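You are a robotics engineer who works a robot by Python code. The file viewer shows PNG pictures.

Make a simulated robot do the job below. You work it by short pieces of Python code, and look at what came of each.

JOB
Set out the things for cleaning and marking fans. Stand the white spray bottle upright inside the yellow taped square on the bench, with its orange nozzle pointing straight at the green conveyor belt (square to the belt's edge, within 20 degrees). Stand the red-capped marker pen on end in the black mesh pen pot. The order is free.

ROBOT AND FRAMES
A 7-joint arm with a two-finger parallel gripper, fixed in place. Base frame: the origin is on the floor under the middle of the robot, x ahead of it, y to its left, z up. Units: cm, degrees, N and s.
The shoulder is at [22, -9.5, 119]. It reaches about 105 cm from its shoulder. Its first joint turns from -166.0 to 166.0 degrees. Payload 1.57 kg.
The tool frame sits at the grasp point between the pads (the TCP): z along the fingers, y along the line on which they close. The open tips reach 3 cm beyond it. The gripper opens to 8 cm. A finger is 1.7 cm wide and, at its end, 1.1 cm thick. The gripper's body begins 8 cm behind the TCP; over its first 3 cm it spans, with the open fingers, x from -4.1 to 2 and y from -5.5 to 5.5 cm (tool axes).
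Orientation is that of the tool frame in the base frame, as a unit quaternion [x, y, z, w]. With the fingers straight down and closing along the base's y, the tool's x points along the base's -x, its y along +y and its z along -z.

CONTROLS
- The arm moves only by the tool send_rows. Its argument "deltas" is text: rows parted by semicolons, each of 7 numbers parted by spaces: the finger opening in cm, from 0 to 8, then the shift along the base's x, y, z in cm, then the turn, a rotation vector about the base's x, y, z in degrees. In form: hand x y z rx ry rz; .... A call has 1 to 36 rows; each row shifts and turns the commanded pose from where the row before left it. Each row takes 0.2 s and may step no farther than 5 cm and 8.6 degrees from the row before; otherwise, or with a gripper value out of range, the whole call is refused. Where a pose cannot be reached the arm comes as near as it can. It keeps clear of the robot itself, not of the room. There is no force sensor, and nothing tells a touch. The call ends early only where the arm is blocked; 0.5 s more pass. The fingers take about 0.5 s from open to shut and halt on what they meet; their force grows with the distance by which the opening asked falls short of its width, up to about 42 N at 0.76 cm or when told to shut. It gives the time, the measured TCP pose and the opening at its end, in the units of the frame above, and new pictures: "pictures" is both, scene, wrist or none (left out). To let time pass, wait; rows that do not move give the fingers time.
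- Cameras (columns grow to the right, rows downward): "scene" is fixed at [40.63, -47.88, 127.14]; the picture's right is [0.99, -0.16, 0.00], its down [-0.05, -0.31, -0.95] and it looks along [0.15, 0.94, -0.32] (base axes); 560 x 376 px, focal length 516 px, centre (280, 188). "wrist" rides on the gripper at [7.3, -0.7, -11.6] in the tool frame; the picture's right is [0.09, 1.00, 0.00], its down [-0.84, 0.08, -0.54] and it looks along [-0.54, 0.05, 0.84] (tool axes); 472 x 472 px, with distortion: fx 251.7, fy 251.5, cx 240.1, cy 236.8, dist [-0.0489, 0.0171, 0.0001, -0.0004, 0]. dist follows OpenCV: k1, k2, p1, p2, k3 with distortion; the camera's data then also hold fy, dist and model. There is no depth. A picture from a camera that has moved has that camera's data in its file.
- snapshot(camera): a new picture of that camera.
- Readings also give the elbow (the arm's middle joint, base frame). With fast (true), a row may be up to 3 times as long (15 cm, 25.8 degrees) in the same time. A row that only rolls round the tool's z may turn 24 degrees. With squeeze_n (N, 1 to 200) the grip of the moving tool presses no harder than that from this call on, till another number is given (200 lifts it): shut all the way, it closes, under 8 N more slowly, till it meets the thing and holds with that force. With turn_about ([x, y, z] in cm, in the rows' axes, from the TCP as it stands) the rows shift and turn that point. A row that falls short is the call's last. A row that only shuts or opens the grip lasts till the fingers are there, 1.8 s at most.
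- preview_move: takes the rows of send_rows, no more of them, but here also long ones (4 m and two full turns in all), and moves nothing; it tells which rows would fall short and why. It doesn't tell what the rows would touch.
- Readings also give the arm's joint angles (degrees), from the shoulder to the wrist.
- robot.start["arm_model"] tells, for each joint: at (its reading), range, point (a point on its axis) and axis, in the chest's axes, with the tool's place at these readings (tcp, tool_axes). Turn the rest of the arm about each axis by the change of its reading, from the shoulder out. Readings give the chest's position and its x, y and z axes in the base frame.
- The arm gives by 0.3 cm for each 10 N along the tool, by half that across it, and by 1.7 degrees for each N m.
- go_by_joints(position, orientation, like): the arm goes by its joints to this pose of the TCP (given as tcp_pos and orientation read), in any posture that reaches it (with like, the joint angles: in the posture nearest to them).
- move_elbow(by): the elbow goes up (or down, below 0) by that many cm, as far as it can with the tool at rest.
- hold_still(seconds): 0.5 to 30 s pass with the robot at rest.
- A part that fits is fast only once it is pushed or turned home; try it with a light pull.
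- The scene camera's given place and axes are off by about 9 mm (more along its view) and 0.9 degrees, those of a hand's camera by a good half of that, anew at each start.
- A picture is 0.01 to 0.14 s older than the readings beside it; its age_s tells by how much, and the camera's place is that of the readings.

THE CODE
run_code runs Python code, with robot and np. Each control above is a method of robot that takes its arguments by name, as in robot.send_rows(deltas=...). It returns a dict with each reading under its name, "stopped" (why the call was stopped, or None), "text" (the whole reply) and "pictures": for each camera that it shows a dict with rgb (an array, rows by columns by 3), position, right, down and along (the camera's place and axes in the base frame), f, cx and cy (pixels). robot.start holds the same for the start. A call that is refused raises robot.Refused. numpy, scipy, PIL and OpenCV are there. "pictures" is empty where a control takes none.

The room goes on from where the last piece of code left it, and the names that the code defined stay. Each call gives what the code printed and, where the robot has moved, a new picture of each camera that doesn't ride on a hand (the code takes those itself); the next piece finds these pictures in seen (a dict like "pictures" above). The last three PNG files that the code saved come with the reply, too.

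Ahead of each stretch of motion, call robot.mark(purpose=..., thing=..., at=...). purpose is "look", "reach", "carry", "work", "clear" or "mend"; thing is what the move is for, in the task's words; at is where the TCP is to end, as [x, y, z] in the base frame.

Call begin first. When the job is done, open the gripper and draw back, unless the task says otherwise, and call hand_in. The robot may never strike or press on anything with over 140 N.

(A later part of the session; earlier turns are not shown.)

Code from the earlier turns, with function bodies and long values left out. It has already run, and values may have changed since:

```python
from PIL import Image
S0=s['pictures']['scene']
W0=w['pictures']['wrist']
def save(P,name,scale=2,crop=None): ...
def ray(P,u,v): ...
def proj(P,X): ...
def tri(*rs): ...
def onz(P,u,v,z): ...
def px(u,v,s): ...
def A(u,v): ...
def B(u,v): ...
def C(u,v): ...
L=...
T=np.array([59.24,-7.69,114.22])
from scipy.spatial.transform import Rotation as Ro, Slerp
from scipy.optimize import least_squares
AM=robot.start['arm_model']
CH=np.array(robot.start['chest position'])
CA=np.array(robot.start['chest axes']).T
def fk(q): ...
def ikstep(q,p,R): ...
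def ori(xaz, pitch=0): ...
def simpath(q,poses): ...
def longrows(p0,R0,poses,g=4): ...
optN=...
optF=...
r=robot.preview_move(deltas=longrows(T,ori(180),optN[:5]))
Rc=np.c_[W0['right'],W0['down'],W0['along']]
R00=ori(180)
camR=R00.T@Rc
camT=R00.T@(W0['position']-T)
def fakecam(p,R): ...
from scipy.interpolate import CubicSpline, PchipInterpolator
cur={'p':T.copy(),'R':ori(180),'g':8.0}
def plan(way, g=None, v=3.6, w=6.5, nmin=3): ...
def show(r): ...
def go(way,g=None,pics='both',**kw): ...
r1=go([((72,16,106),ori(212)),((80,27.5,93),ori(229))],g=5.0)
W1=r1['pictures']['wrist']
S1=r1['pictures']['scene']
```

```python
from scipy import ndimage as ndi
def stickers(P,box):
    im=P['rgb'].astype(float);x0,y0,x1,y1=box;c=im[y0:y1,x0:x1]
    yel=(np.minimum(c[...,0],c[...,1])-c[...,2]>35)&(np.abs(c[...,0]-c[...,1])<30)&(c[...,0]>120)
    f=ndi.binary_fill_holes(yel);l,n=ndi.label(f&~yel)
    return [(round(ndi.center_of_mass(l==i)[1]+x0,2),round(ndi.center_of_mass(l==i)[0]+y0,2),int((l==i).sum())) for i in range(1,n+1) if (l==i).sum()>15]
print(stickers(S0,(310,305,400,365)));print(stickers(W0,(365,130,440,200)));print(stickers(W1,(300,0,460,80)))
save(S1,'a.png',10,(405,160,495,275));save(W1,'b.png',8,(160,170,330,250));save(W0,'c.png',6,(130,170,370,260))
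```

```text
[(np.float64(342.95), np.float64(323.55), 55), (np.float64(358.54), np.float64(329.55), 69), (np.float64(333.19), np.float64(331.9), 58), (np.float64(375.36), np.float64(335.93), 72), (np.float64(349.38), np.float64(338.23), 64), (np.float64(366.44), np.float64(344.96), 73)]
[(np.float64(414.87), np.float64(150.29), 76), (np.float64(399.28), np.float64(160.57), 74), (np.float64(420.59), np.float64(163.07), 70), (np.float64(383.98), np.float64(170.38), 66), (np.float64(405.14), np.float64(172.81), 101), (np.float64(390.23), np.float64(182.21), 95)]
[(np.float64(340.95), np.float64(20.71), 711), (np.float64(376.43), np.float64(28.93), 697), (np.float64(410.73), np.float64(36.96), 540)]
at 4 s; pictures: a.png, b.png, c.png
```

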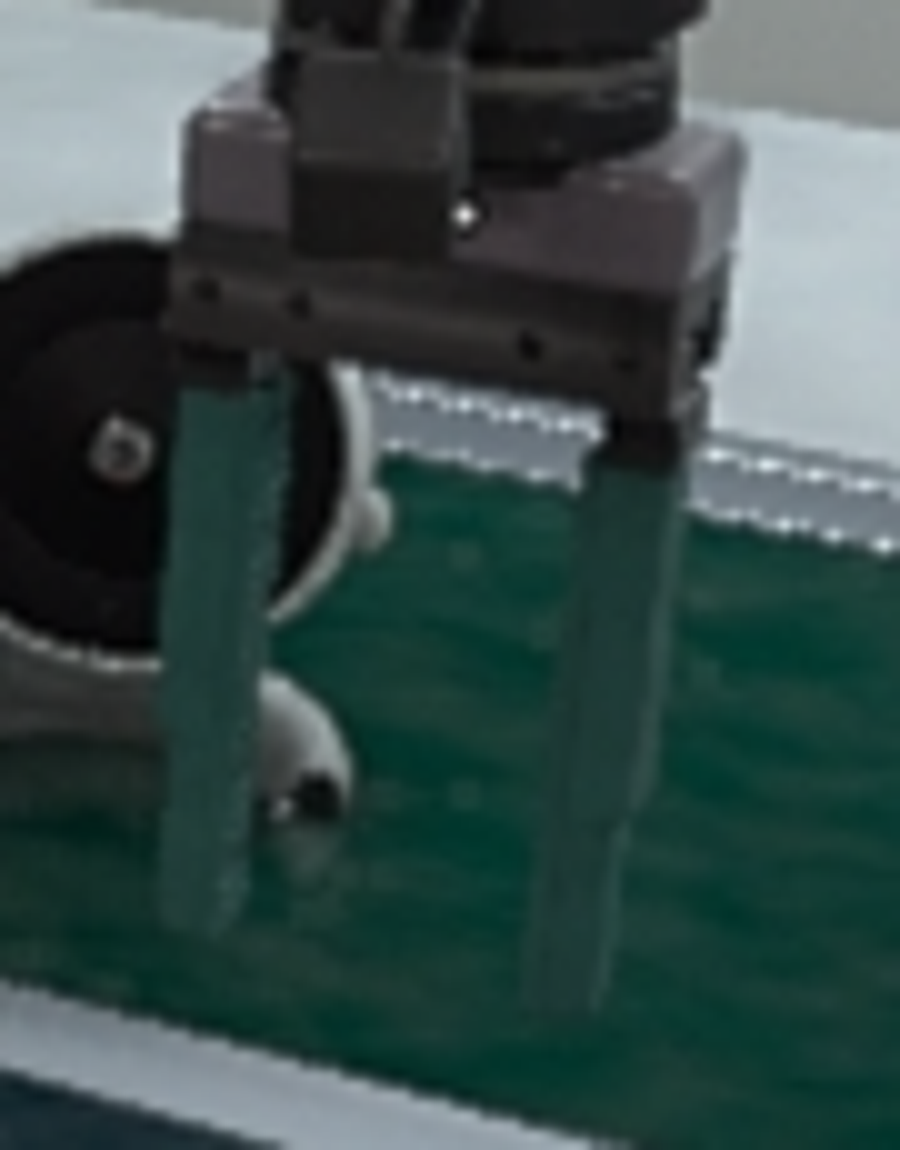

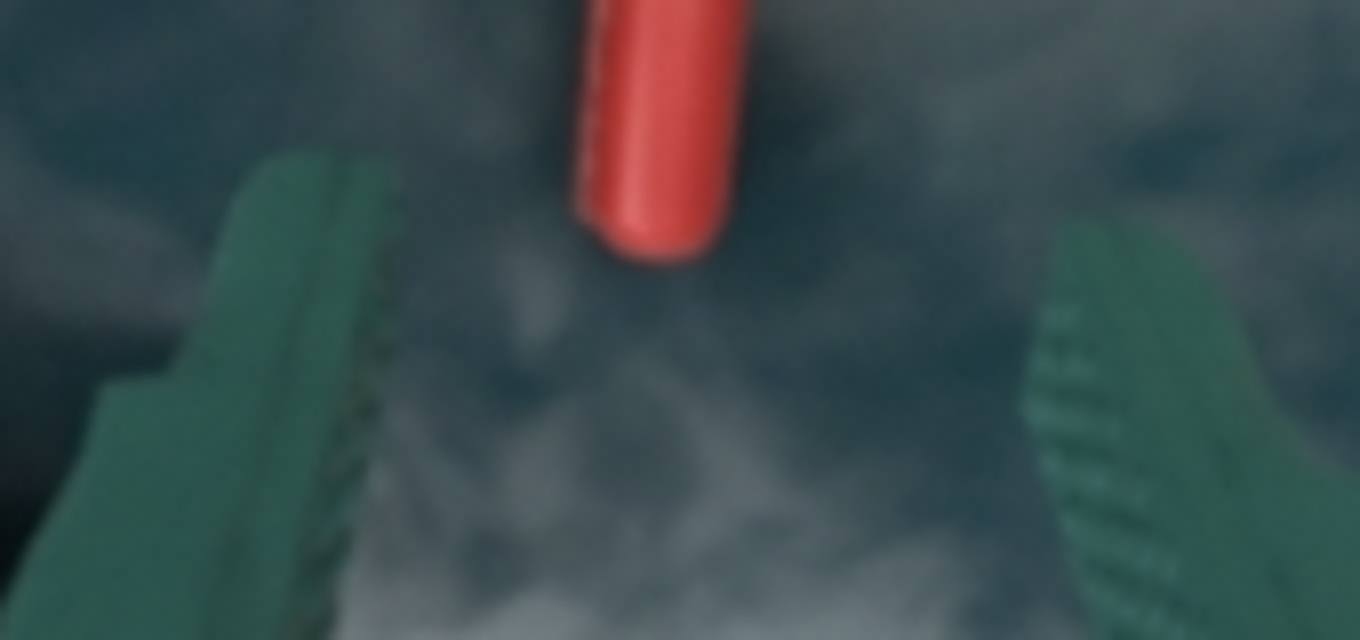

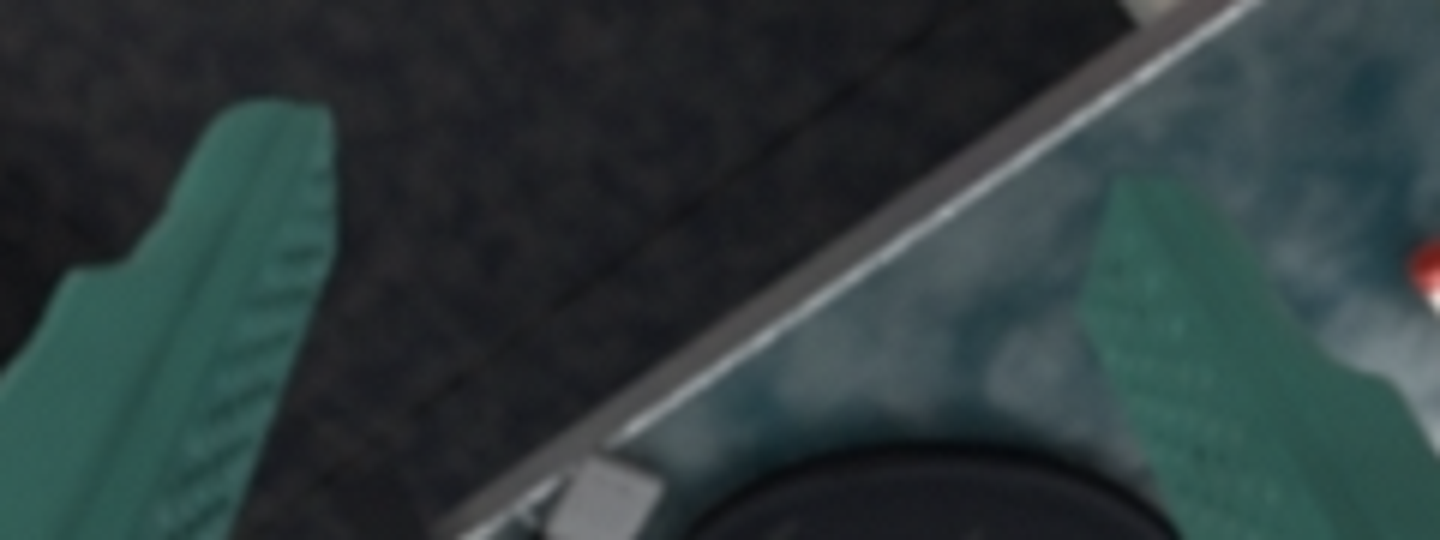

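```python
def cr(x0,y0,s): return lambda u,v:(x0+(u+.5)/s-.5,y0+(v+.5)/s-.5)
def pose(r): return np.array(r['tcp_pos']),Ro.from_quat(r['orientation']).as_matrix()
views={'S0':(S0,'s',T,ori(180)),'W0':(W0,'w',T,ori(180)),'S1':(S1,'s',*pose(r1)),'W1':(W1,'w',*pose(r1))}
def corr(P,kind,x,Rt=None):
    Q=dict(P);M=np.c_[P['right'],P['down'],P['along']];d=x[0:6] if kind=='s' else x[6:12]
    Q['position']=np.array(P['position'])+M@d[:3];M=M@Ro.from_rotvec(d[3:],degrees=True).as_matrix();Q['right'],Q['down'],Q['along']=M.T;return Q
w3=cr(0,0,3);f0=cr(360,60,5);f1=cr(405,160,10);g1=cr(160,170,8);g0=cr(130,170,6)
bench={'g1':{'S0':(342.95,323.55),'W0':(420.59,163.07),'W1':(410.73,36.96)},'r1':{'S0':(358.54,329.55),'W0':(405.14,172.81),'W1':(376.43,28.93)},'r2':{'S0':(375.36,335.93),'W0':(390.23,182.21),'W1':(340.95,20.71)},
'g2':{'S0':(333.19,331.9),'W0':(414.87,150.29)},'g3':{'S0':(349.38,338.23),'W0':(399.28,160.57)},'g4':{'S0':(366.44,344.96),'W0':(383.98,170.38)},
'c1':{'S0':B(237,571),'W0':C(627,632),'W1':w3(1258,209)},'c2':{'S0':B(549,692),'W0':C(332,814),'W1':w3(933,135)},'c3':{'S0':B(432,815),'W0':C(245,656)},'c4':{'S0':B(106,683),'W0':C(553,451)},
'sqN':{'S0':A(590,1278),'W0':C(785,177)},'sqR':{'S0':A(936,1025),'W1':w3(1377,435)}}
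toolk=[('W1',g1(397,158),(.85,-2.49,3),1.5),('W1',g1(1060,218),(.85,2.49,3),1.5),('W1',g1(1022,400),(-.85,2.49,3),1.5),
('W0',g0(330,105),(.85,-4,3),1.5),('W0',g0(337,245),(-.85,-4,3),1.5),('W0',g0(1115,177),(.85,4,3),1.5),('W0',g0(1080,305),(-.85,4,3),1.5),
('S0',f0(160,713),(.85,4,3),1.5),('S0',f0(250,712),(-.85,4,3),1.5),('S0',f0(420,897),(0,-4.9,3),2),('S1',f1(205,928),(0,3,3),1.5),('S1',f1(565,1008),(0,-3,3),1.5)]
toolu={'k1':{'W1':w3(333,1133),'S1':f1(625,358),'S0':f0(326,130)},'k2':{'W1':w3(570,1146),'S1':f1(530,345),'S0':f0(287,120)},'k3':{'W1':w3(1115,1165),'S1':f1(300,302),'S0':f0(198,97)},'k4':{'W1':w3(1320,1170),'S1':f1(207,290),'S0':f0(170,90)}}
free={}
def solve():
    bk=list(bench);tk=list(toolu);fk_=list(free)
    x0=np.r_[np.zeros(12),74.,np.concatenate([onz(views[list(bench[k])[0]][0],*list(bench[k].values())[0],74)[:2] for k in bk]),np.concatenate([[2,y,-9] for y in(-3.5,-2,2,3.5)])]
    if fk_: x0=np.r_[x0,np.concatenate([tri(*[ray(views[v][0],*uv) for v,uv in free[k].items()])[0] for k in fk_])]
    def res(x):
        cam={k:corr(v[0],v[1],x) for k,v in views.items()};r=[x[0:3]/.6,x[3:6]/.6,x[6:9]/.3,x[9:12]/.35];i=13
        for k in bk:
            X=np.r_[x[i:i+2],x[12]];i+=2
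            for v,uv in bench[k].items(): r.append((proj(cam[v],X)-uv)/.6)
        for v,uv,X,sg in toolk: r.append((proj(cam[v],views[v][2]+views[v][3]@np.array(X))-uv)/sg)
        for k in tk:
            X=x[i:i+3];i+=3
            for v,uv in toolu[k].items(): r.append((proj(cam[v],views[v][2]+views[v][3]@X)-uv)/.8)
        for k in fk_:
            X=x[i:i+3];i+=3
            for v,uv in free[k].items(): r.append((proj(cam[v],X)-uv)/1.)
        return np.concatenate(r)
    o=least_squares(res,x0,loss='soft_l1');cov=np.linalg.inv(o.jac.T@o.jac)
    print('cams',o.x[:12],'bench',o.x[12],'+-',cov[12,12]**.5,'rms',np.sqrt((o.fun**2).mean()),'max',np.abs(o.fun).max())
    for j,k in enumerate(bk):print(k,o.x[13+2*j:15+2*j],end='; ')
    i=13+2*len(bk);print(o.x[i:i+12].reshape(4,3))
    for j,k in enumerate(fk_):print(k,o.x[i+12+3*j:i+15+3*j])
    return o
o=solve();X=o.x;ZB=X[12];print(o.fun)
cS=corr(S0,'s',X);cW0=corr(W0,'w',X);cW1=corr(W1,'w',X)
for k,uv in dict(tail=(768,152),tailL=(737,160),tailR=(800,165),capb=(739,472),capL=(712,475),capR=(765,478),capend=(727,603)).items(): print(k,onz(cW1,*w3(*uv),ZB+.95))
print(tri(ray(cS,*B(728,703)),ray(cW0,*C(238,922)),ray(cW1,*w3(768,155))))
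```

```text
cams [ 0.29 -0.13 -0.31  1.01 -0.72 -0.26 -0.61  0.21  0.38 -0.24  0.46  0.17] bench 78.1862019068601 +- 0.14678332686193288 rms 0.5047929486971985 max 2.0329676763349376
g1 [63.09 27.53]; r1 [65.28 25.34]; r2 [67.48 23.15]; g2 [60.86 25.26]; g3 [63.04 23.08]; g4 [65.24 20.85]; c1 [63.13 30.31]; c2 [70.25 23.14]; c3 [65.2  18.05]; c4 [58.08 25.24]; sqN [50.38 28.31]; sqR [61.44 39.44]; [[ 1.92 -3.36 -8.84]
 [ 1.89 -1.86 -8.83]
 [ 1.92  1.81 -8.87]
 [ 1.83  3.39 -8.83]]
[ 0.49 -0.22 -0.52  1.69 -1.2  -0.44 -2.03  0.71  1.26 -0.68  1.31  0.5
 -0.47  0.08  0.03  0.23 -0.13 -0.02  0.06  0.06  0.19  0.28  0.05 -0.07
 -0.19 -0.15  0.25  0.42 -0.08 -0.14  0.12  0.21  0.18 -0.03  0.06  0.15
  0.13 -0.01 -0.09  0.19  0.09  0.16 -0.52  0.53 -0.64 -0.12  0.03  0.31
  0.21 -0.74  0.08 -0.25 -0.07 -0.12  0.13  0.25  0.26 -0.04 -0.22  0.08
 -0.03  0.22  0.49 -0.09  0.05 -0.38  0.11 -0.24  0.03 -0.06  0.57  0.85
 -0.98  0.31 -1.25  0.99  0.52 -1.12  0.13  0.13  0.14 -1.69 -0.34 -0.03
  0.95  0.44  0.28  0.01 -0.35 -0.15 -0.01 -0.86 -0.46 -0.86  0.02  0.09
  0.29  0.14 -0.22  0.26 -0.01  0.02  0.02 -0.23 -0.07  0.18  0.01 -0.06
 -0.01  0.27  0.19 -0.36 -0.03 -0.06 -0.19 -0.09  0.09 -0.3 ]
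tail [74.34 20.81 79.14]
tailL [75.13 20.46 79.14]
tailR [73.79 21.56 79.14]
capb [80.02 27.51 79.14]
capL [80.8  27.06 79.14]
capR [79.43 28.18 79.14]
capend [83.11 31.15 79.14]
(array([74.37, 20.88, 78.87]), [0.06905721170607602, 0.0717450637046724, 0.022758840967906143])
at 4 s; pictures: none, as the robot has not moved
```

```python
for k in('g1','r1','r2','c1','c2'): print(k,tri(ray(W0,*bench[k]['W0']),ray(W1,*bench[k]['W1'])))
tk_=toolk;toolk=[(a,b,c,d*10) for a,b,c,d in tk_];o2=solve();toolk=tk_
# pot fit
rimS=[B(*p) for p in[(186,157),(441,168),(315,108),(312,213),(230,122),(400,125),(230,197),(400,203)]]
botS=[B(*p) for p in[(178,403),(428,412),(300,462),(300,350)]]
rimW=[w3(*p) for p in[(1232,690),(1265,600),(1340,530),(1410,497),(1260,745),(1330,762),(1400,748)]]
botW=[w3(*p) for p in[(1098,550),(1130,470),(1250,412),(1330,480),(1180,627),(1120,605),(1310,430)]]
def circ(obs,z0):
    f=lambda x:[np.linalg.norm(onz(P,*uv,x[2])[:2]-x[:2])-x[3] for P,l in obs for uv in l]
    o=least_squares(f,[67,39,z0,4]);return o.x,o.fun
print(circ([(cS,rimS),(cW1,rimW)],88));print(circ([(cS,botS),(cW1,botW)],79))
for k,p in L.items(): print(k,onz(cS,*p,ZB))
```

```text
g1 (array([62.49, 27.4 , 78.31]), [0.030061071934908562, 0.03006107193489882])
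r1 (array([64.66, 25.22, 78.31]), [0.03168438262097691, 0.03168438262096815])
r2 (array([66.84, 23.03, 78.3 ]), [0.03571383209191027, 0.03571383209191821])
c1 (array([62.55, 30.16, 78.37]), [0.06114957230104986, 0.06114957230106511])
c2 (array([69.63, 23.01, 78.39]), [0.032297905245991, 0.0322979052460128])
cams [-0.17 -0.46 -0.19  0.81 -0.6  -0.33 -0.3   0.04  0.12 -0.19  0.16  0.14] bench 78.31492074914702 +- 0.3231101618850841 rms 0.30948051296490886 max 1.35121008113274
g1 [62.82 27.41]; r1 [64.99 25.22]; r2 [67.18 23.03]; g2 [60.58 25.16]; g3 [62.76 23.  ]; g4 [64.94 20.78]; c1 [62.86 30.18]; c2 [69.93 23.02]; c3 [64.91 18.  ]; c4 [57.81 25.15]; sqN [50.14 28.21]; sqR [61.21 39.26]; [[ 2.25 -3.1  -8.99]
 [ 2.23 -1.6  -8.97]
 [ 2.27  2.03 -9.  ]
 [ 2.19  3.59 -8.96]]
(array([67.55, 38.78, 87.53,  4.  ]), array([ 0.02, -0.04,  0.13,  0.07, -0.26,  0.14,  0.11, -0.04, -0.04,
       -0.04, -0.02, -0.02, -0.03, -0.03,  0.05]))
(array([67.49, 38.81, 78.91,  3.95]), array([ 0.02,  0.13, -0.14, -0.2 , -0.  ,  0.04, -0.08,  0.11,  0.08,
       -0.03,  0.07]))
sqL [38.35 40.49 78.19]
sqN [50.32 28.29 78.19]
sqR [61.41 39.38 78.19]
sqFarEdge [49.46 51.62 78.19]
belt1 [64.51 64.94 78.19]
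belt2 [92.99 35.97 78.19]
beltg1 [78.3  56.7  78.19]
beltg2 [95.07 39.77 78.19]
edge1 [35.76 42.31 78.19]
edge2 [51.72 26.05 78.19]
potfront [66.48 35.18 78.19]
potL [63.57 39.97 78.19]
potR [71.82 38.41 78.19]
botfront [45.63 36.13 78.19]
boxc [55.62 55.98 78.19]
boxc2 [64.45 64.88 78.19]
at 4 s; pictures: none, as the robot has not moved
```

```python
for uv in[(955,70),(1005,137),(1030,8),(1095,80),(975,110)]:
    o_,d=ray(cS,*w3(*uv))
    print([ (ori(180).T@(o_+d*(y-o_[1])/d[1]-T)) for y in(-9.7,-7.0)])
ZB=78.25
tail=np.array([74.27,20.8,79.15]);maz=49.7;m=np.array([np.cos(np.radians(maz)),np.sin(np.radians(maz)),0])
Rg=ori(180+maz,13);print(Rg)
gp=tail+11.0*m
pg=gp-2.42*Rg[:,2];print(pg,'lowest tip',(pg+3*Rg[:,2])[2]-.85*np.sin(np.radians(13)))
robot.mark(purpose='reach',thing='red-capped marker pen',at=[float(a) for a in pg])
r2=go([(pg-4.5*Rg[:,2],Rg),(pg,Rg)],g=5.0,v=2.6)
W2=r2['pictures']['wrist'];S2=r2['pictures']['scene']
save(W2,'w2.png',3);save(S2,'s2.png',7,(370,230,500,360))
```

```text
[array([  9.87,  -2.01, -13.31]), array([  9.27,   0.69, -13.32])]
[array([  8.57,  -2.01, -11.74]), array([  7.89,   0.69, -11.65])]
[array([  8.06,  -2.01, -14.73]), array([  7.33,   0.69, -14.85])]
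[array([  6.35,  -2.01, -13.08]), array([  5.51,   0.69, -13.08])]
[array([  9.35,  -2.01, -12.38]), array([  8.71,   0.69, -12.33])]
[[-0.63 -0.76 -0.15]
 [-0.74  0.65 -0.17]
 [ 0.22  0.   -0.97]]
[81.74 29.6  81.51] lowest tip 78.3936569662323
{'stopped': None, 'time': 6.2, 'tcp_pos': [81.6, 29.6, 81.48], 'orientation': [-0.419, 0.901, -0.047, -0.103], 'grip_width': 4.98, 'joint angles': [-30.8, 77.7, 8.5, 51.0, -34.5, 76.1, -30.7], 'elbow': [58.99, 13.31, 124.45]}
err [-0.14 -0.   -0.03] [0.06 0.07 0.17]
at 6 s; pictures: scene, w2.png, s2.png
```

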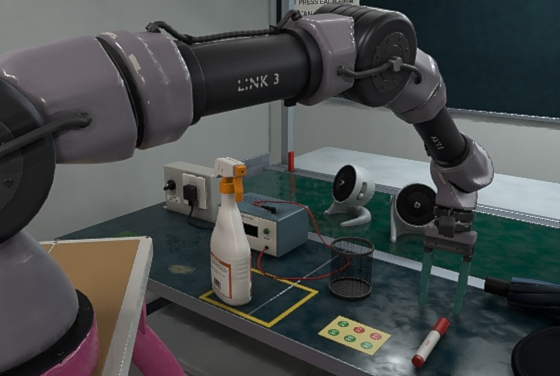

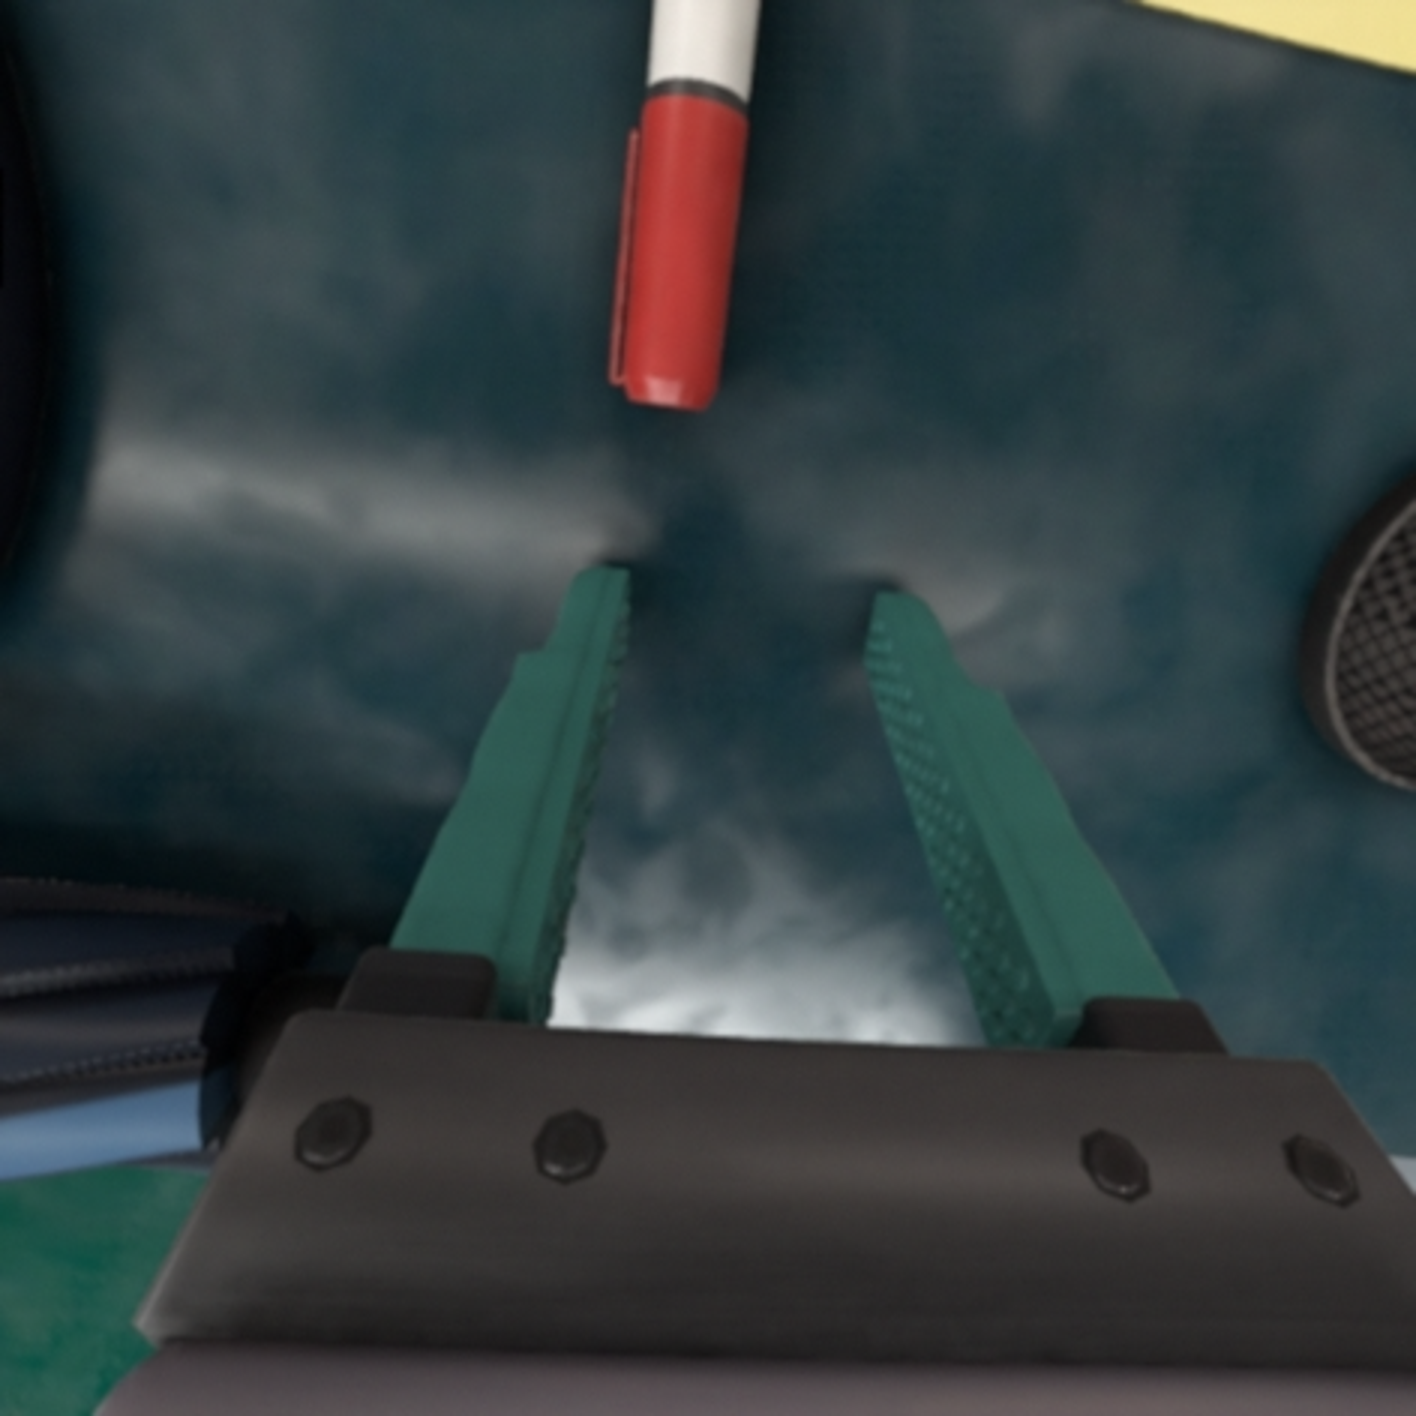

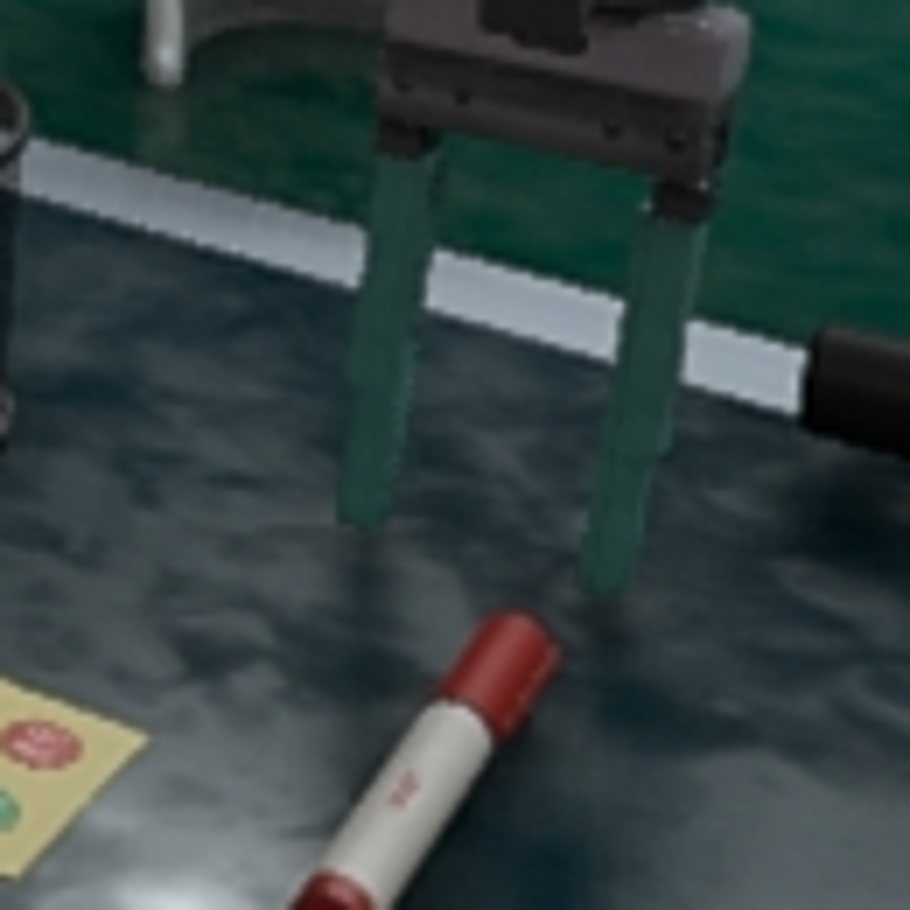

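```python
S2b=robot.snapshot(camera='scene')['pictures']['scene'];W2b=robot.snapshot(camera='wrist')['pictures']['wrist']
print(np.abs(W2b['rgb'].astype(float)-W2['rgb']).mean(),np.abs(W2b['rgb'].astype(float)-W2['rgb']).max())
save(S2b,'a.png',7,(370,260,500,376))
d=np.abs(S2b['rgb'].astype(float)-S1['rgb']).max(2);Image.fromarray(np.clip(d*4,0,255).astype(np.uint8)).resize((1120,752)).save('b.png')
cW2=corr(W2,'w',X)
for k,uv in dict(top=(706,2),band=(698,98),bandL=(645,98),bandR=(749,112),capend=(668,405),clip=(612,380)).items(): print(k,onz(cW2,*w3(*uv),79.2))
h2=cr(370,230,7)
print(tri(ray(cS,*h2(525,640)),ray(cW2,*w3(668,405))))
for sy in(-1,1): print(proj(cS,pose(r2)[0]+pose(r2)[1]@[0,3*sy,3]))
print(h2(603,592),h2(365,526))
```

```text
3.1982787513166713 15.0
top [76.12 20.08 79.2 ]
band [76.98 21.07 79.2 ]
bandL [77.71 20.57 79.2 ]
bandR [76.39 21.71 79.2 ]
capend [80.24 24.67 79.2 ]
clip [80.83 23.74 79.2 ]
(array([80.27, 24.65, 78.91]), [0.03280787716495459, 0.03280787716494844])
[454.78 313.71]
[421.4 304.5]
(455.7142857142857, 314.1428571428571) (421.7142857142857, 304.7142857142857)
at 6 s; pictures: a.png, b.png
```

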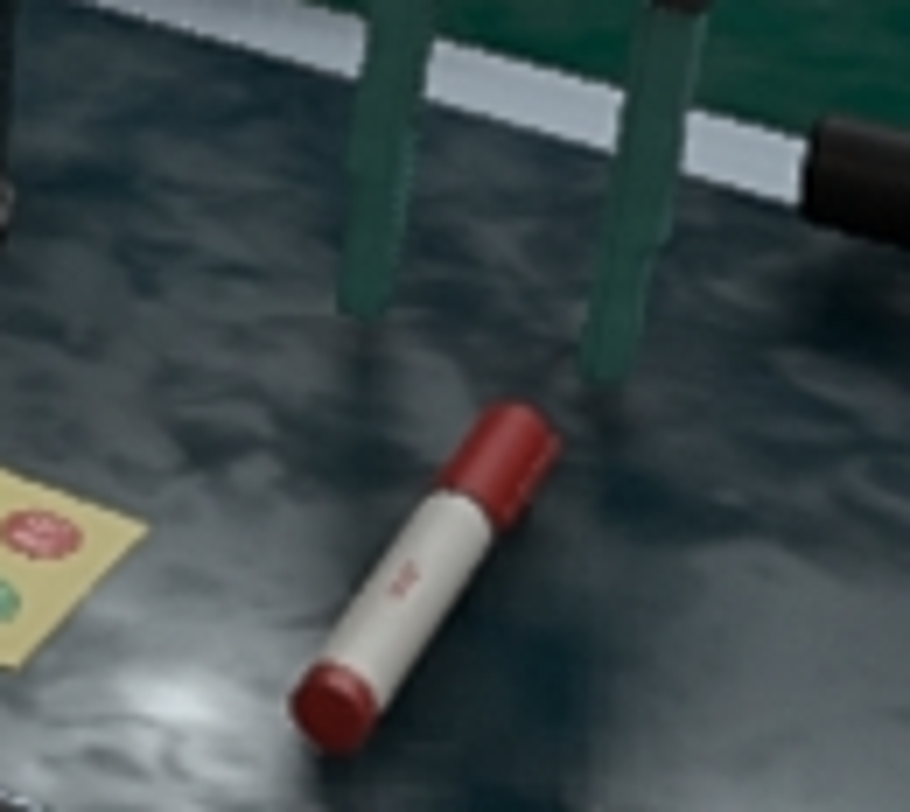

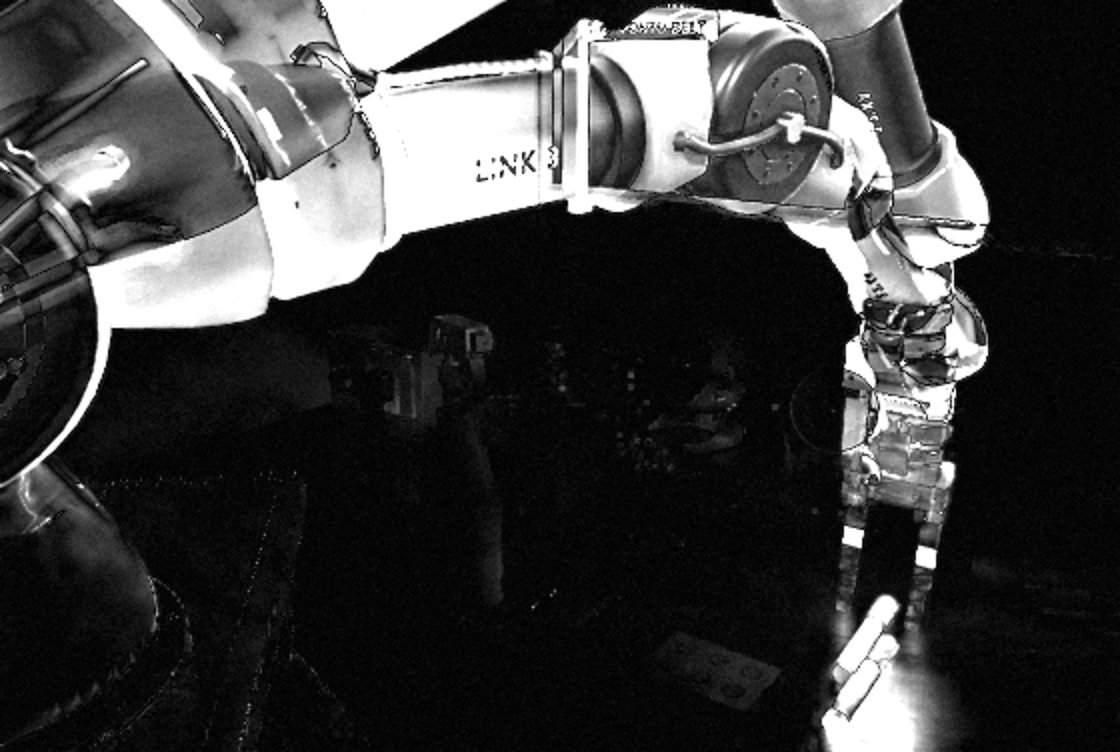

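```python
print(onz(cS,*cr(370,260,7)(335,708),79.05))
capend=np.array([80.27,24.68,79.1]);maz=48.3;m=np.array([np.cos(np.radians(maz)),np.sin(np.radians(maz)),0])
Rg=ori(180+maz,15)
gp=capend-2.4*m
pg=gp-2.40*Rg[:,2];print(pg,'lowest tip',(pg+3*Rg[:,2])[2]-.85*np.sin(np.radians(15)))
robot.mark(purpose='mend',thing='red-capped marker pen',at=[float(a) for a in pg])
r3=go([(pg+3.8*m+[0,0,1.8],Rg),(pg+1.0*m+[0,0,1.3],Rg),(pg,Rg)],g=5.0,v=2.0)
W3=r3['pictures']['wrist'];S3=r3['pictures']['scene']
save(W3,'w2.png',2);save(S3,'s2.png',7,(370,260,500,376))
```

```text
[71.21 14.64 79.05]
[79.09 23.35 81.42] lowest tip 78.30044831588941
{'stopped': None, 'time': 8.0, 'tcp_pos': [79.02, 23.34, 81.46], 'orientation': [-0.408, 0.904, -0.053, -0.117], 'grip_width': 4.98, 'joint angles': [-27.2, 71.3, 8.0, 67.1, -32.8, 66.8, -26.5], 'elbow': [59.26, 10.25, 129.33]}
err [-0.07 -0.01  0.04] [ 0.17 -0.18  0.28]
at 8 s; pictures: scene, w2.png, s2.png
```

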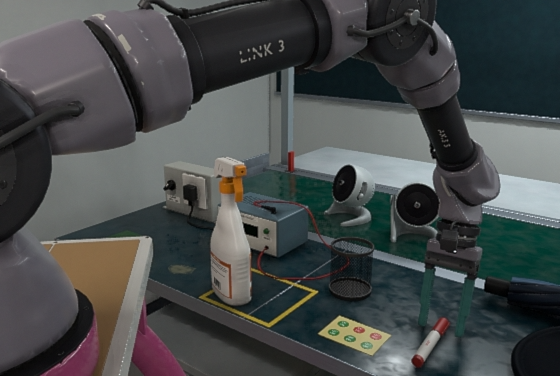

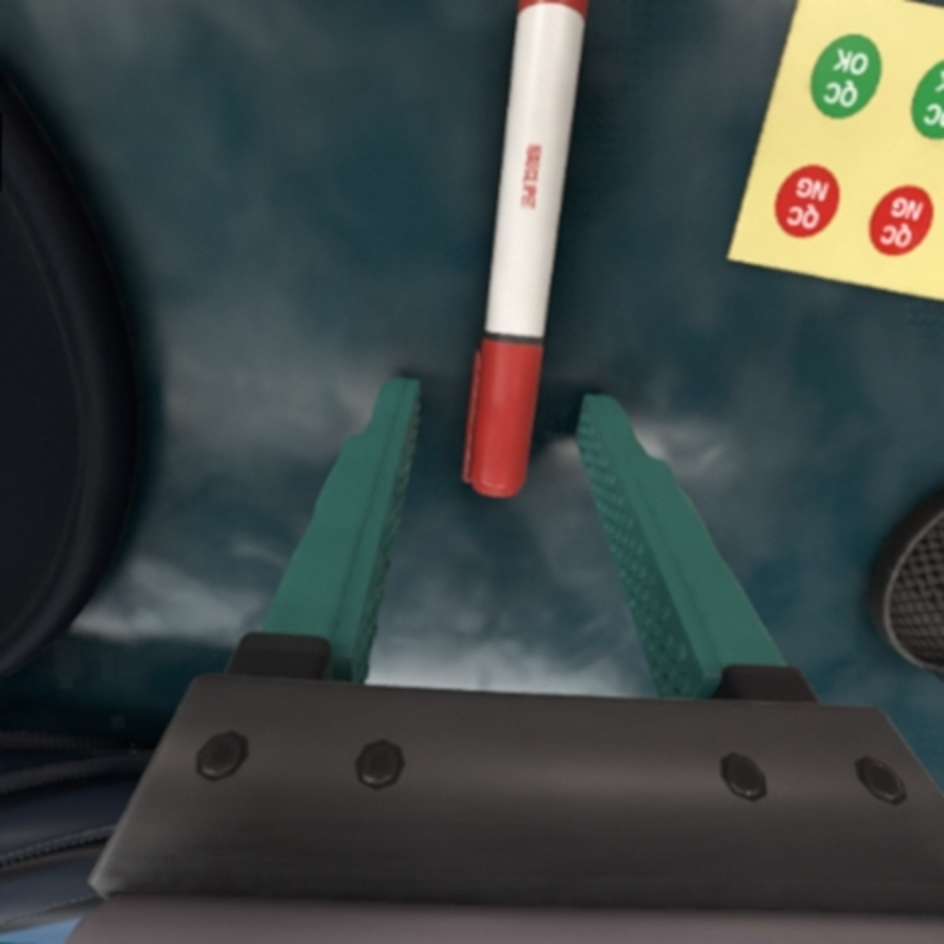

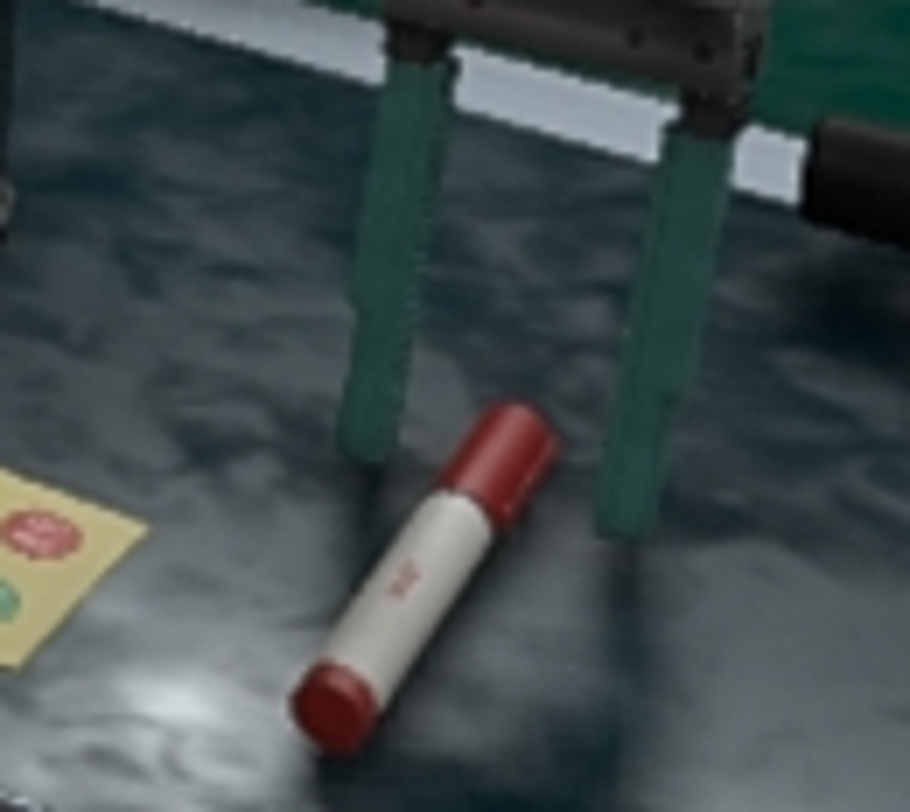

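```python
st=stickers(W3,(360,0,472,160));print(st)
w2=cr(0,0,2)
views['W3']=(W3,'w',*pose(r3));views['S3']=(S3,'s',*pose(r3));views['S2']=(S2,'s',*pose(r2))
bench['r2']['W3']=w2(807,201);bench['r1']['W3']=w2(901,220);bench['g4']['W3']=w2(846,76);bench['c2']['W3']=w2(727,260)
h3=cr(370,260,7)
toolk+= [('S3',h3(368,460),(0,3,3),1.2),('S3',h3(626,538),(0,-3,3),1.2),('S2',h2(365,526),(0,3,3),1.2),('S2',h2(603,592),(0,-3,3),1.2)]
for k,uv in zip(('k1','k2','k3','k4'),((676,140),(612,128),(463,97),(403,85))): toolu[k]['S2']=h2(*uv)
o=solve();X=o.x
cS=corr(S0,'s',X);cW1=corr(W1,'w',X);cW3=corr(W3,'w',X);cW2=corr(W2,'w',X)
print(tri(ray(cS,*h3(468,510)),ray(cW3,*w2(513,340)),ray(cW2,*w3(698,85))))
print(circ([(cS,rimS),(cW1,rimW)],88)[0],circ([(cS,botS),(cW1,botW)],79)[0])
```

```text
[(np.float64(422.71), np.float64(37.68), 1127), (np.float64(403.2), np.float64(100.22), 1081), (np.float64(450.19), np.float64(109.78), 1037)]
cams [ 0.34 -0.17 -0.95  0.88 -0.98 -0.79 -0.51  0.2   0.18 -0.41  0.21 -0.29] bench 77.97171415980179 +- 0.09009317576825138 rms 0.6154851010575058 max 1.8222725081372648
g1 [63.   27.43]; r1 [65.23 25.21]; r2 [67.46 23.02]; g2 [60.77 25.13]; g3 [62.99 22.98]; g4 [65.19 20.72]; c1 [63.03 30.23]; c2 [70.26 23.06]; c3 [65.21 17.97]; c4 [57.98 25.08]; sqN [50.23 28.06]; sqR [61.29 39.42]; [[ 1.96 -3.3  -9.  ]
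 [ 1.94 -1.77 -8.99]
 [ 2.01  1.93 -9.  ]
 [ 1.95  3.51 -8.96]]
(array([77.02, 20.92, 79.35]), [0.11787055036055585, 0.1236531764612325, 0.13953454076289198])
[67.36 38.91 87.35  4.03] [67.37 38.88 78.67  3.98]
at 8 s; pictures: none, as the robot has not moved
```

```python
robot.mark(purpose='reach',thing='red-capped marker pen',at=[float(a) for a in cur['p']-[0,0,.12]])
r4=robot.send_rows(deltas='0 0 0 -0.12 0 0 0; 0 0 0 0 0 0 0',squeeze_n=20,pictures='both');show(r4)
cur['p']=cur['p']-[0,0,.12];cur['g']=0
W4=r4['pictures']['wrist'];save(W4,'w2.png',2)
# plan of the carry, not yet run
def carry(az):
    Rp=ori(180+az,-75)
    tailT=np.array([-0.0,0,2.5])+Rg.T@(-11.05*m)
    pot=np.array([67.4,38.85])
    pf=np.r_[pot,78.5]-Rp@tailT
    return Rp,pf,tailT
for az in(35,48,60):
    Rp,pf,tailT=carry(az);print(az,pf,tailT)
    way=[(cur['p']+[-.5,0,6],Rg),((73,27,98),ori(180+(az+maz)/2,-25)),(pf+[0,0,12.5],Rp)]
    rows=plan(way)[0];print(len(rows.split(';')),robot.preview_move(deltas=rows)['text'])
    simpath(r4['joint angles'],way+[(pf,Rp)])
```

```text
{'stopped': None, 'time': 10.8, 'tcp_pos': [78.89, 23.29, 81.32], 'orientation': [-0.405, 0.905, -0.055, -0.12], 'grip_width': 2.61, 'joint angles': [-27.3, 71.6, 7.9, 66.7, -32.8, 67.3, -26.5], 'elbow': [59.67, 10.37, 128.9]}
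35 [65.42 37.46 90.2 ] [10.67  0.    5.36]
18 every row is in reach
[-27.  65.   8.  70. -33.  70. -28.] 0.0 elbow [ 58.33   9.79 133.51] wrist [ 82.46  27.7  109.03]
[-28.  40.   8. 111. -17.   6.   6.] 0.0 elbow [ 48.83   5.77 149.83] wrist [ 65.9   20.68 118.39]
[-62.  47. -10. 127.  41. -78.  27.] 0.0 elbow [ 38.56  20.61 145.95] wrist [ 47.62  25.   108.52]
[-61.  64.  -8. 119.  46. -89.  35.] 0.01 elbow [ 42.26  25.99 134.39] wrist [47.61 24.99 96.02]
48 [65.78 37.06 90.2 ] [10.67  0.    5.36]
18 every row is in reach
[-27.  65.   8.  70. -33.  70. -28.] 0.0 elbow [ 58.33   9.79 133.51] wrist [ 82.46  27.7  109.03]
[-23.  40.  13. 111. -19.   7.  -2.] 0.0 elbow [ 50.33   3.55 149.5 ] wrist [ 66.66  19.92 118.39]
[-36.  46.  11. 128.  21. -81.  15.] 0.0 elbow [ 49.06  11.49 146.05] wrist [ 51.24  20.9  108.52]
[-36.  64.  11. 120.  23. -94.  18.] 0.01 elbow [ 54.66  15.12 134.19] wrist [51.24 20.9  96.02]
60 [66.19 36.76 90.2 ] [10.67  0.    5.36]
18 every row is in reach
[-27.  65.   8.  70. -33.  70. -28.] 0.0 elbow [ 58.33   9.79 133.51] wrist [ 82.46  27.7  109.03]
[-18.  41.  19. 110. -20.   8. -10.] 0.0 elbow [ 51.67   1.53 149.02] wrist [ 67.43  19.29 118.39]
[-15.  51.  28. 126.  -1. -71.   1.] 0.0 elbow [ 56.13   1.74 143.72] wrist [ 55.33  17.94 108.52]
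[-17.  68.  25. 119.  -2. -80.  -1.] 0.0 elbow [ 61.43   4.11 131.71] wrist [55.33 17.94 96.02]
at 11 s; pictures: scene, w2.png
```

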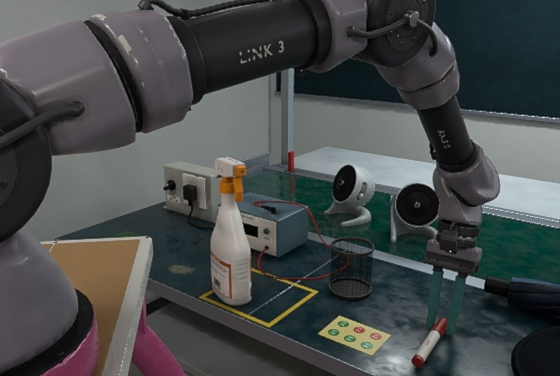

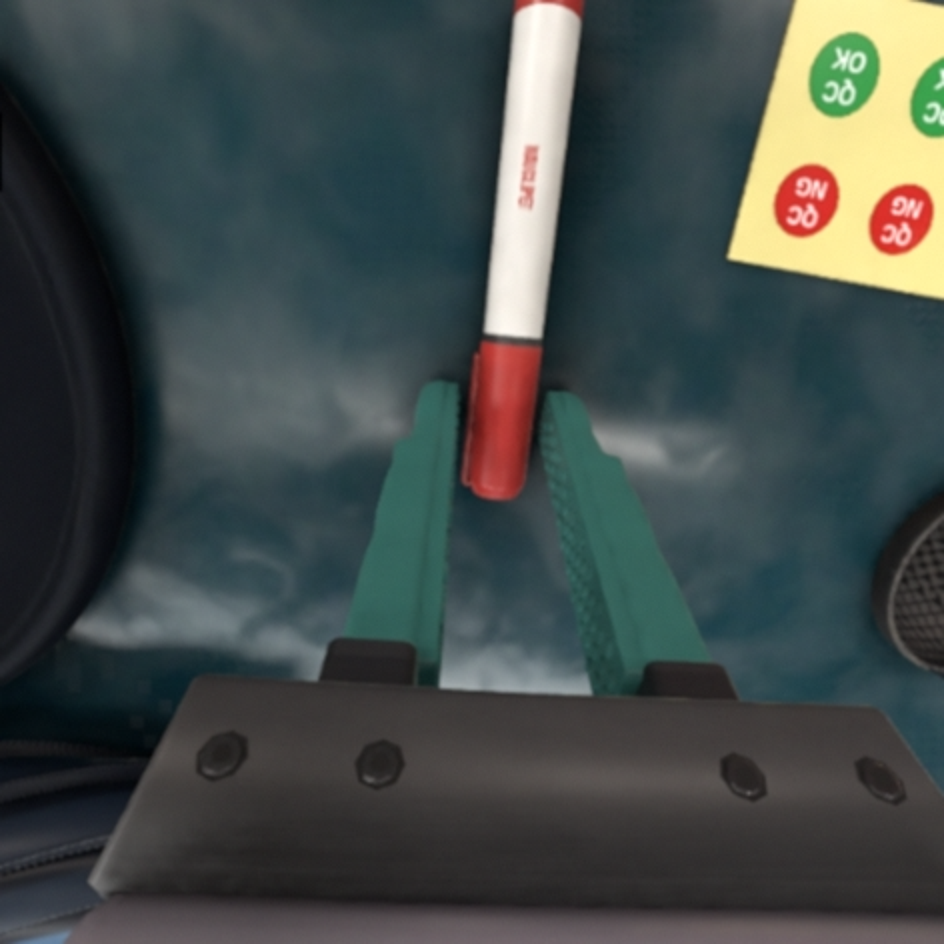

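```python
q=robot.snapshot(camera='wrist');print({k:v for k,v in q.items() if k!='pictures'});W4b=q['pictures']['wrist']
save(W4b,'a.png',7,(190,150,320,280));save(W4,'b.png',7,(190,150,320,280));save(robot.snapshot(camera='scene')['pictures']['scene'],'c.png',9,(395,275,475,376))
```

```text
{'stopped': None, 'text': 'taken', 'taken': ''}
at 11 s; pictures: a.png, b.png, c.png
```

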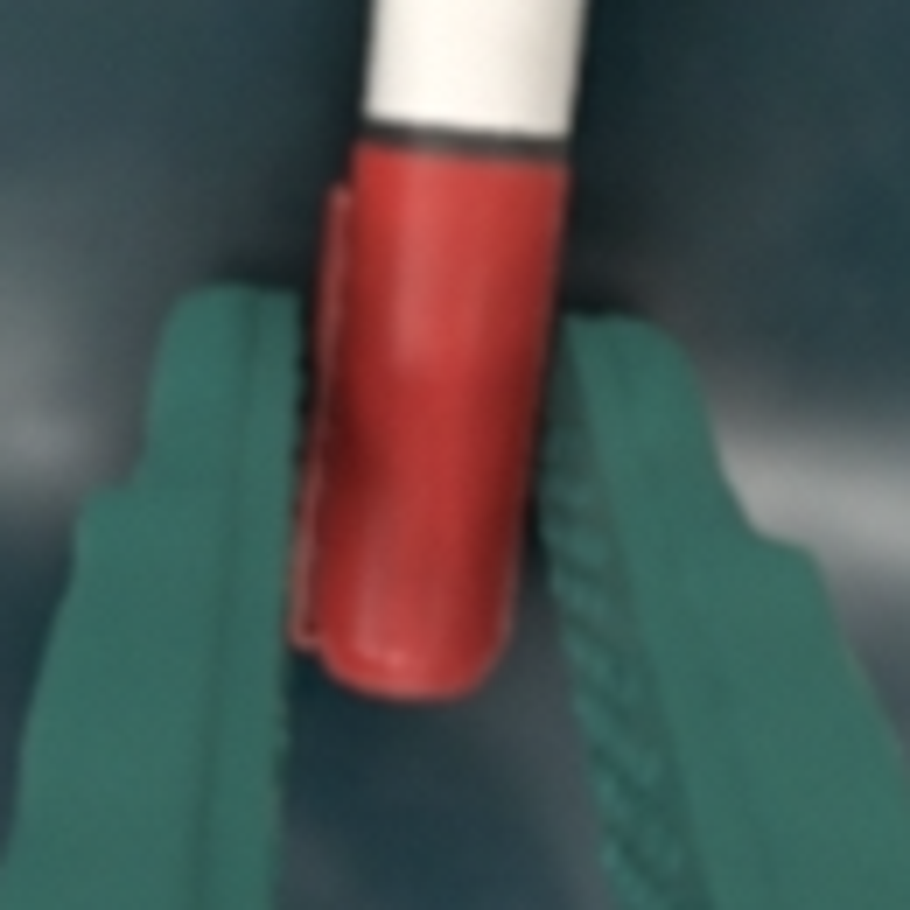

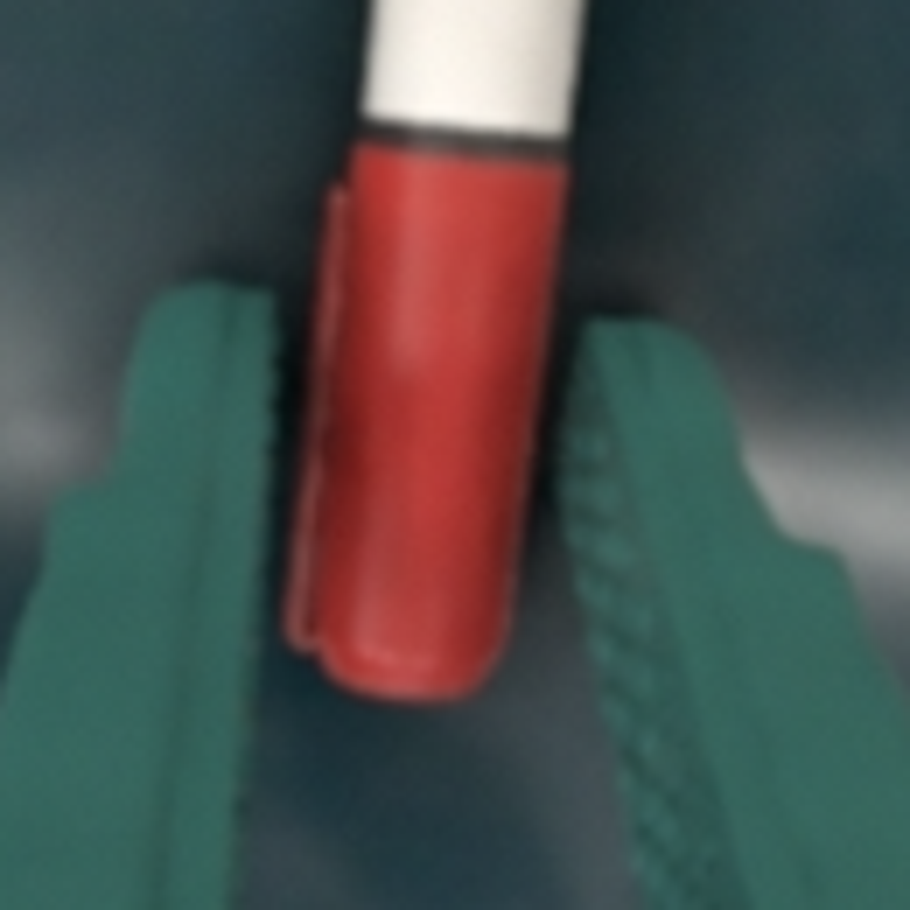

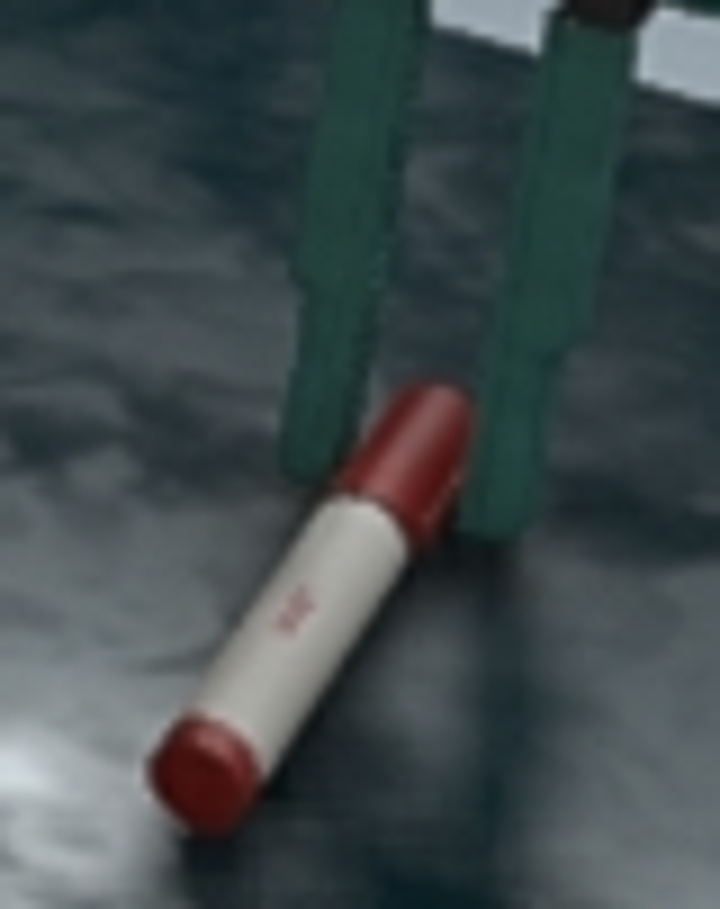

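```python
r5=robot.hold_still(seconds=0.5);show(r5)
W5=robot.snapshot(camera='wrist')['pictures']['wrist'];save(W5,'a.png',2)
```

```text
{'stopped': None, 'time': 11.6, 'tcp_pos': [78.88, 23.27, 81.34], 'orientation': [-0.405, 0.905, -0.055, -0.121], 'grip_width': 1.92, 'joint angles': [-27.3, 71.5, 7.8, 66.7, -32.8, 67.4, -26.6], 'elbow': [59.67, 10.37, 128.9]}
at 12 s; pictures: scene, a.png
```

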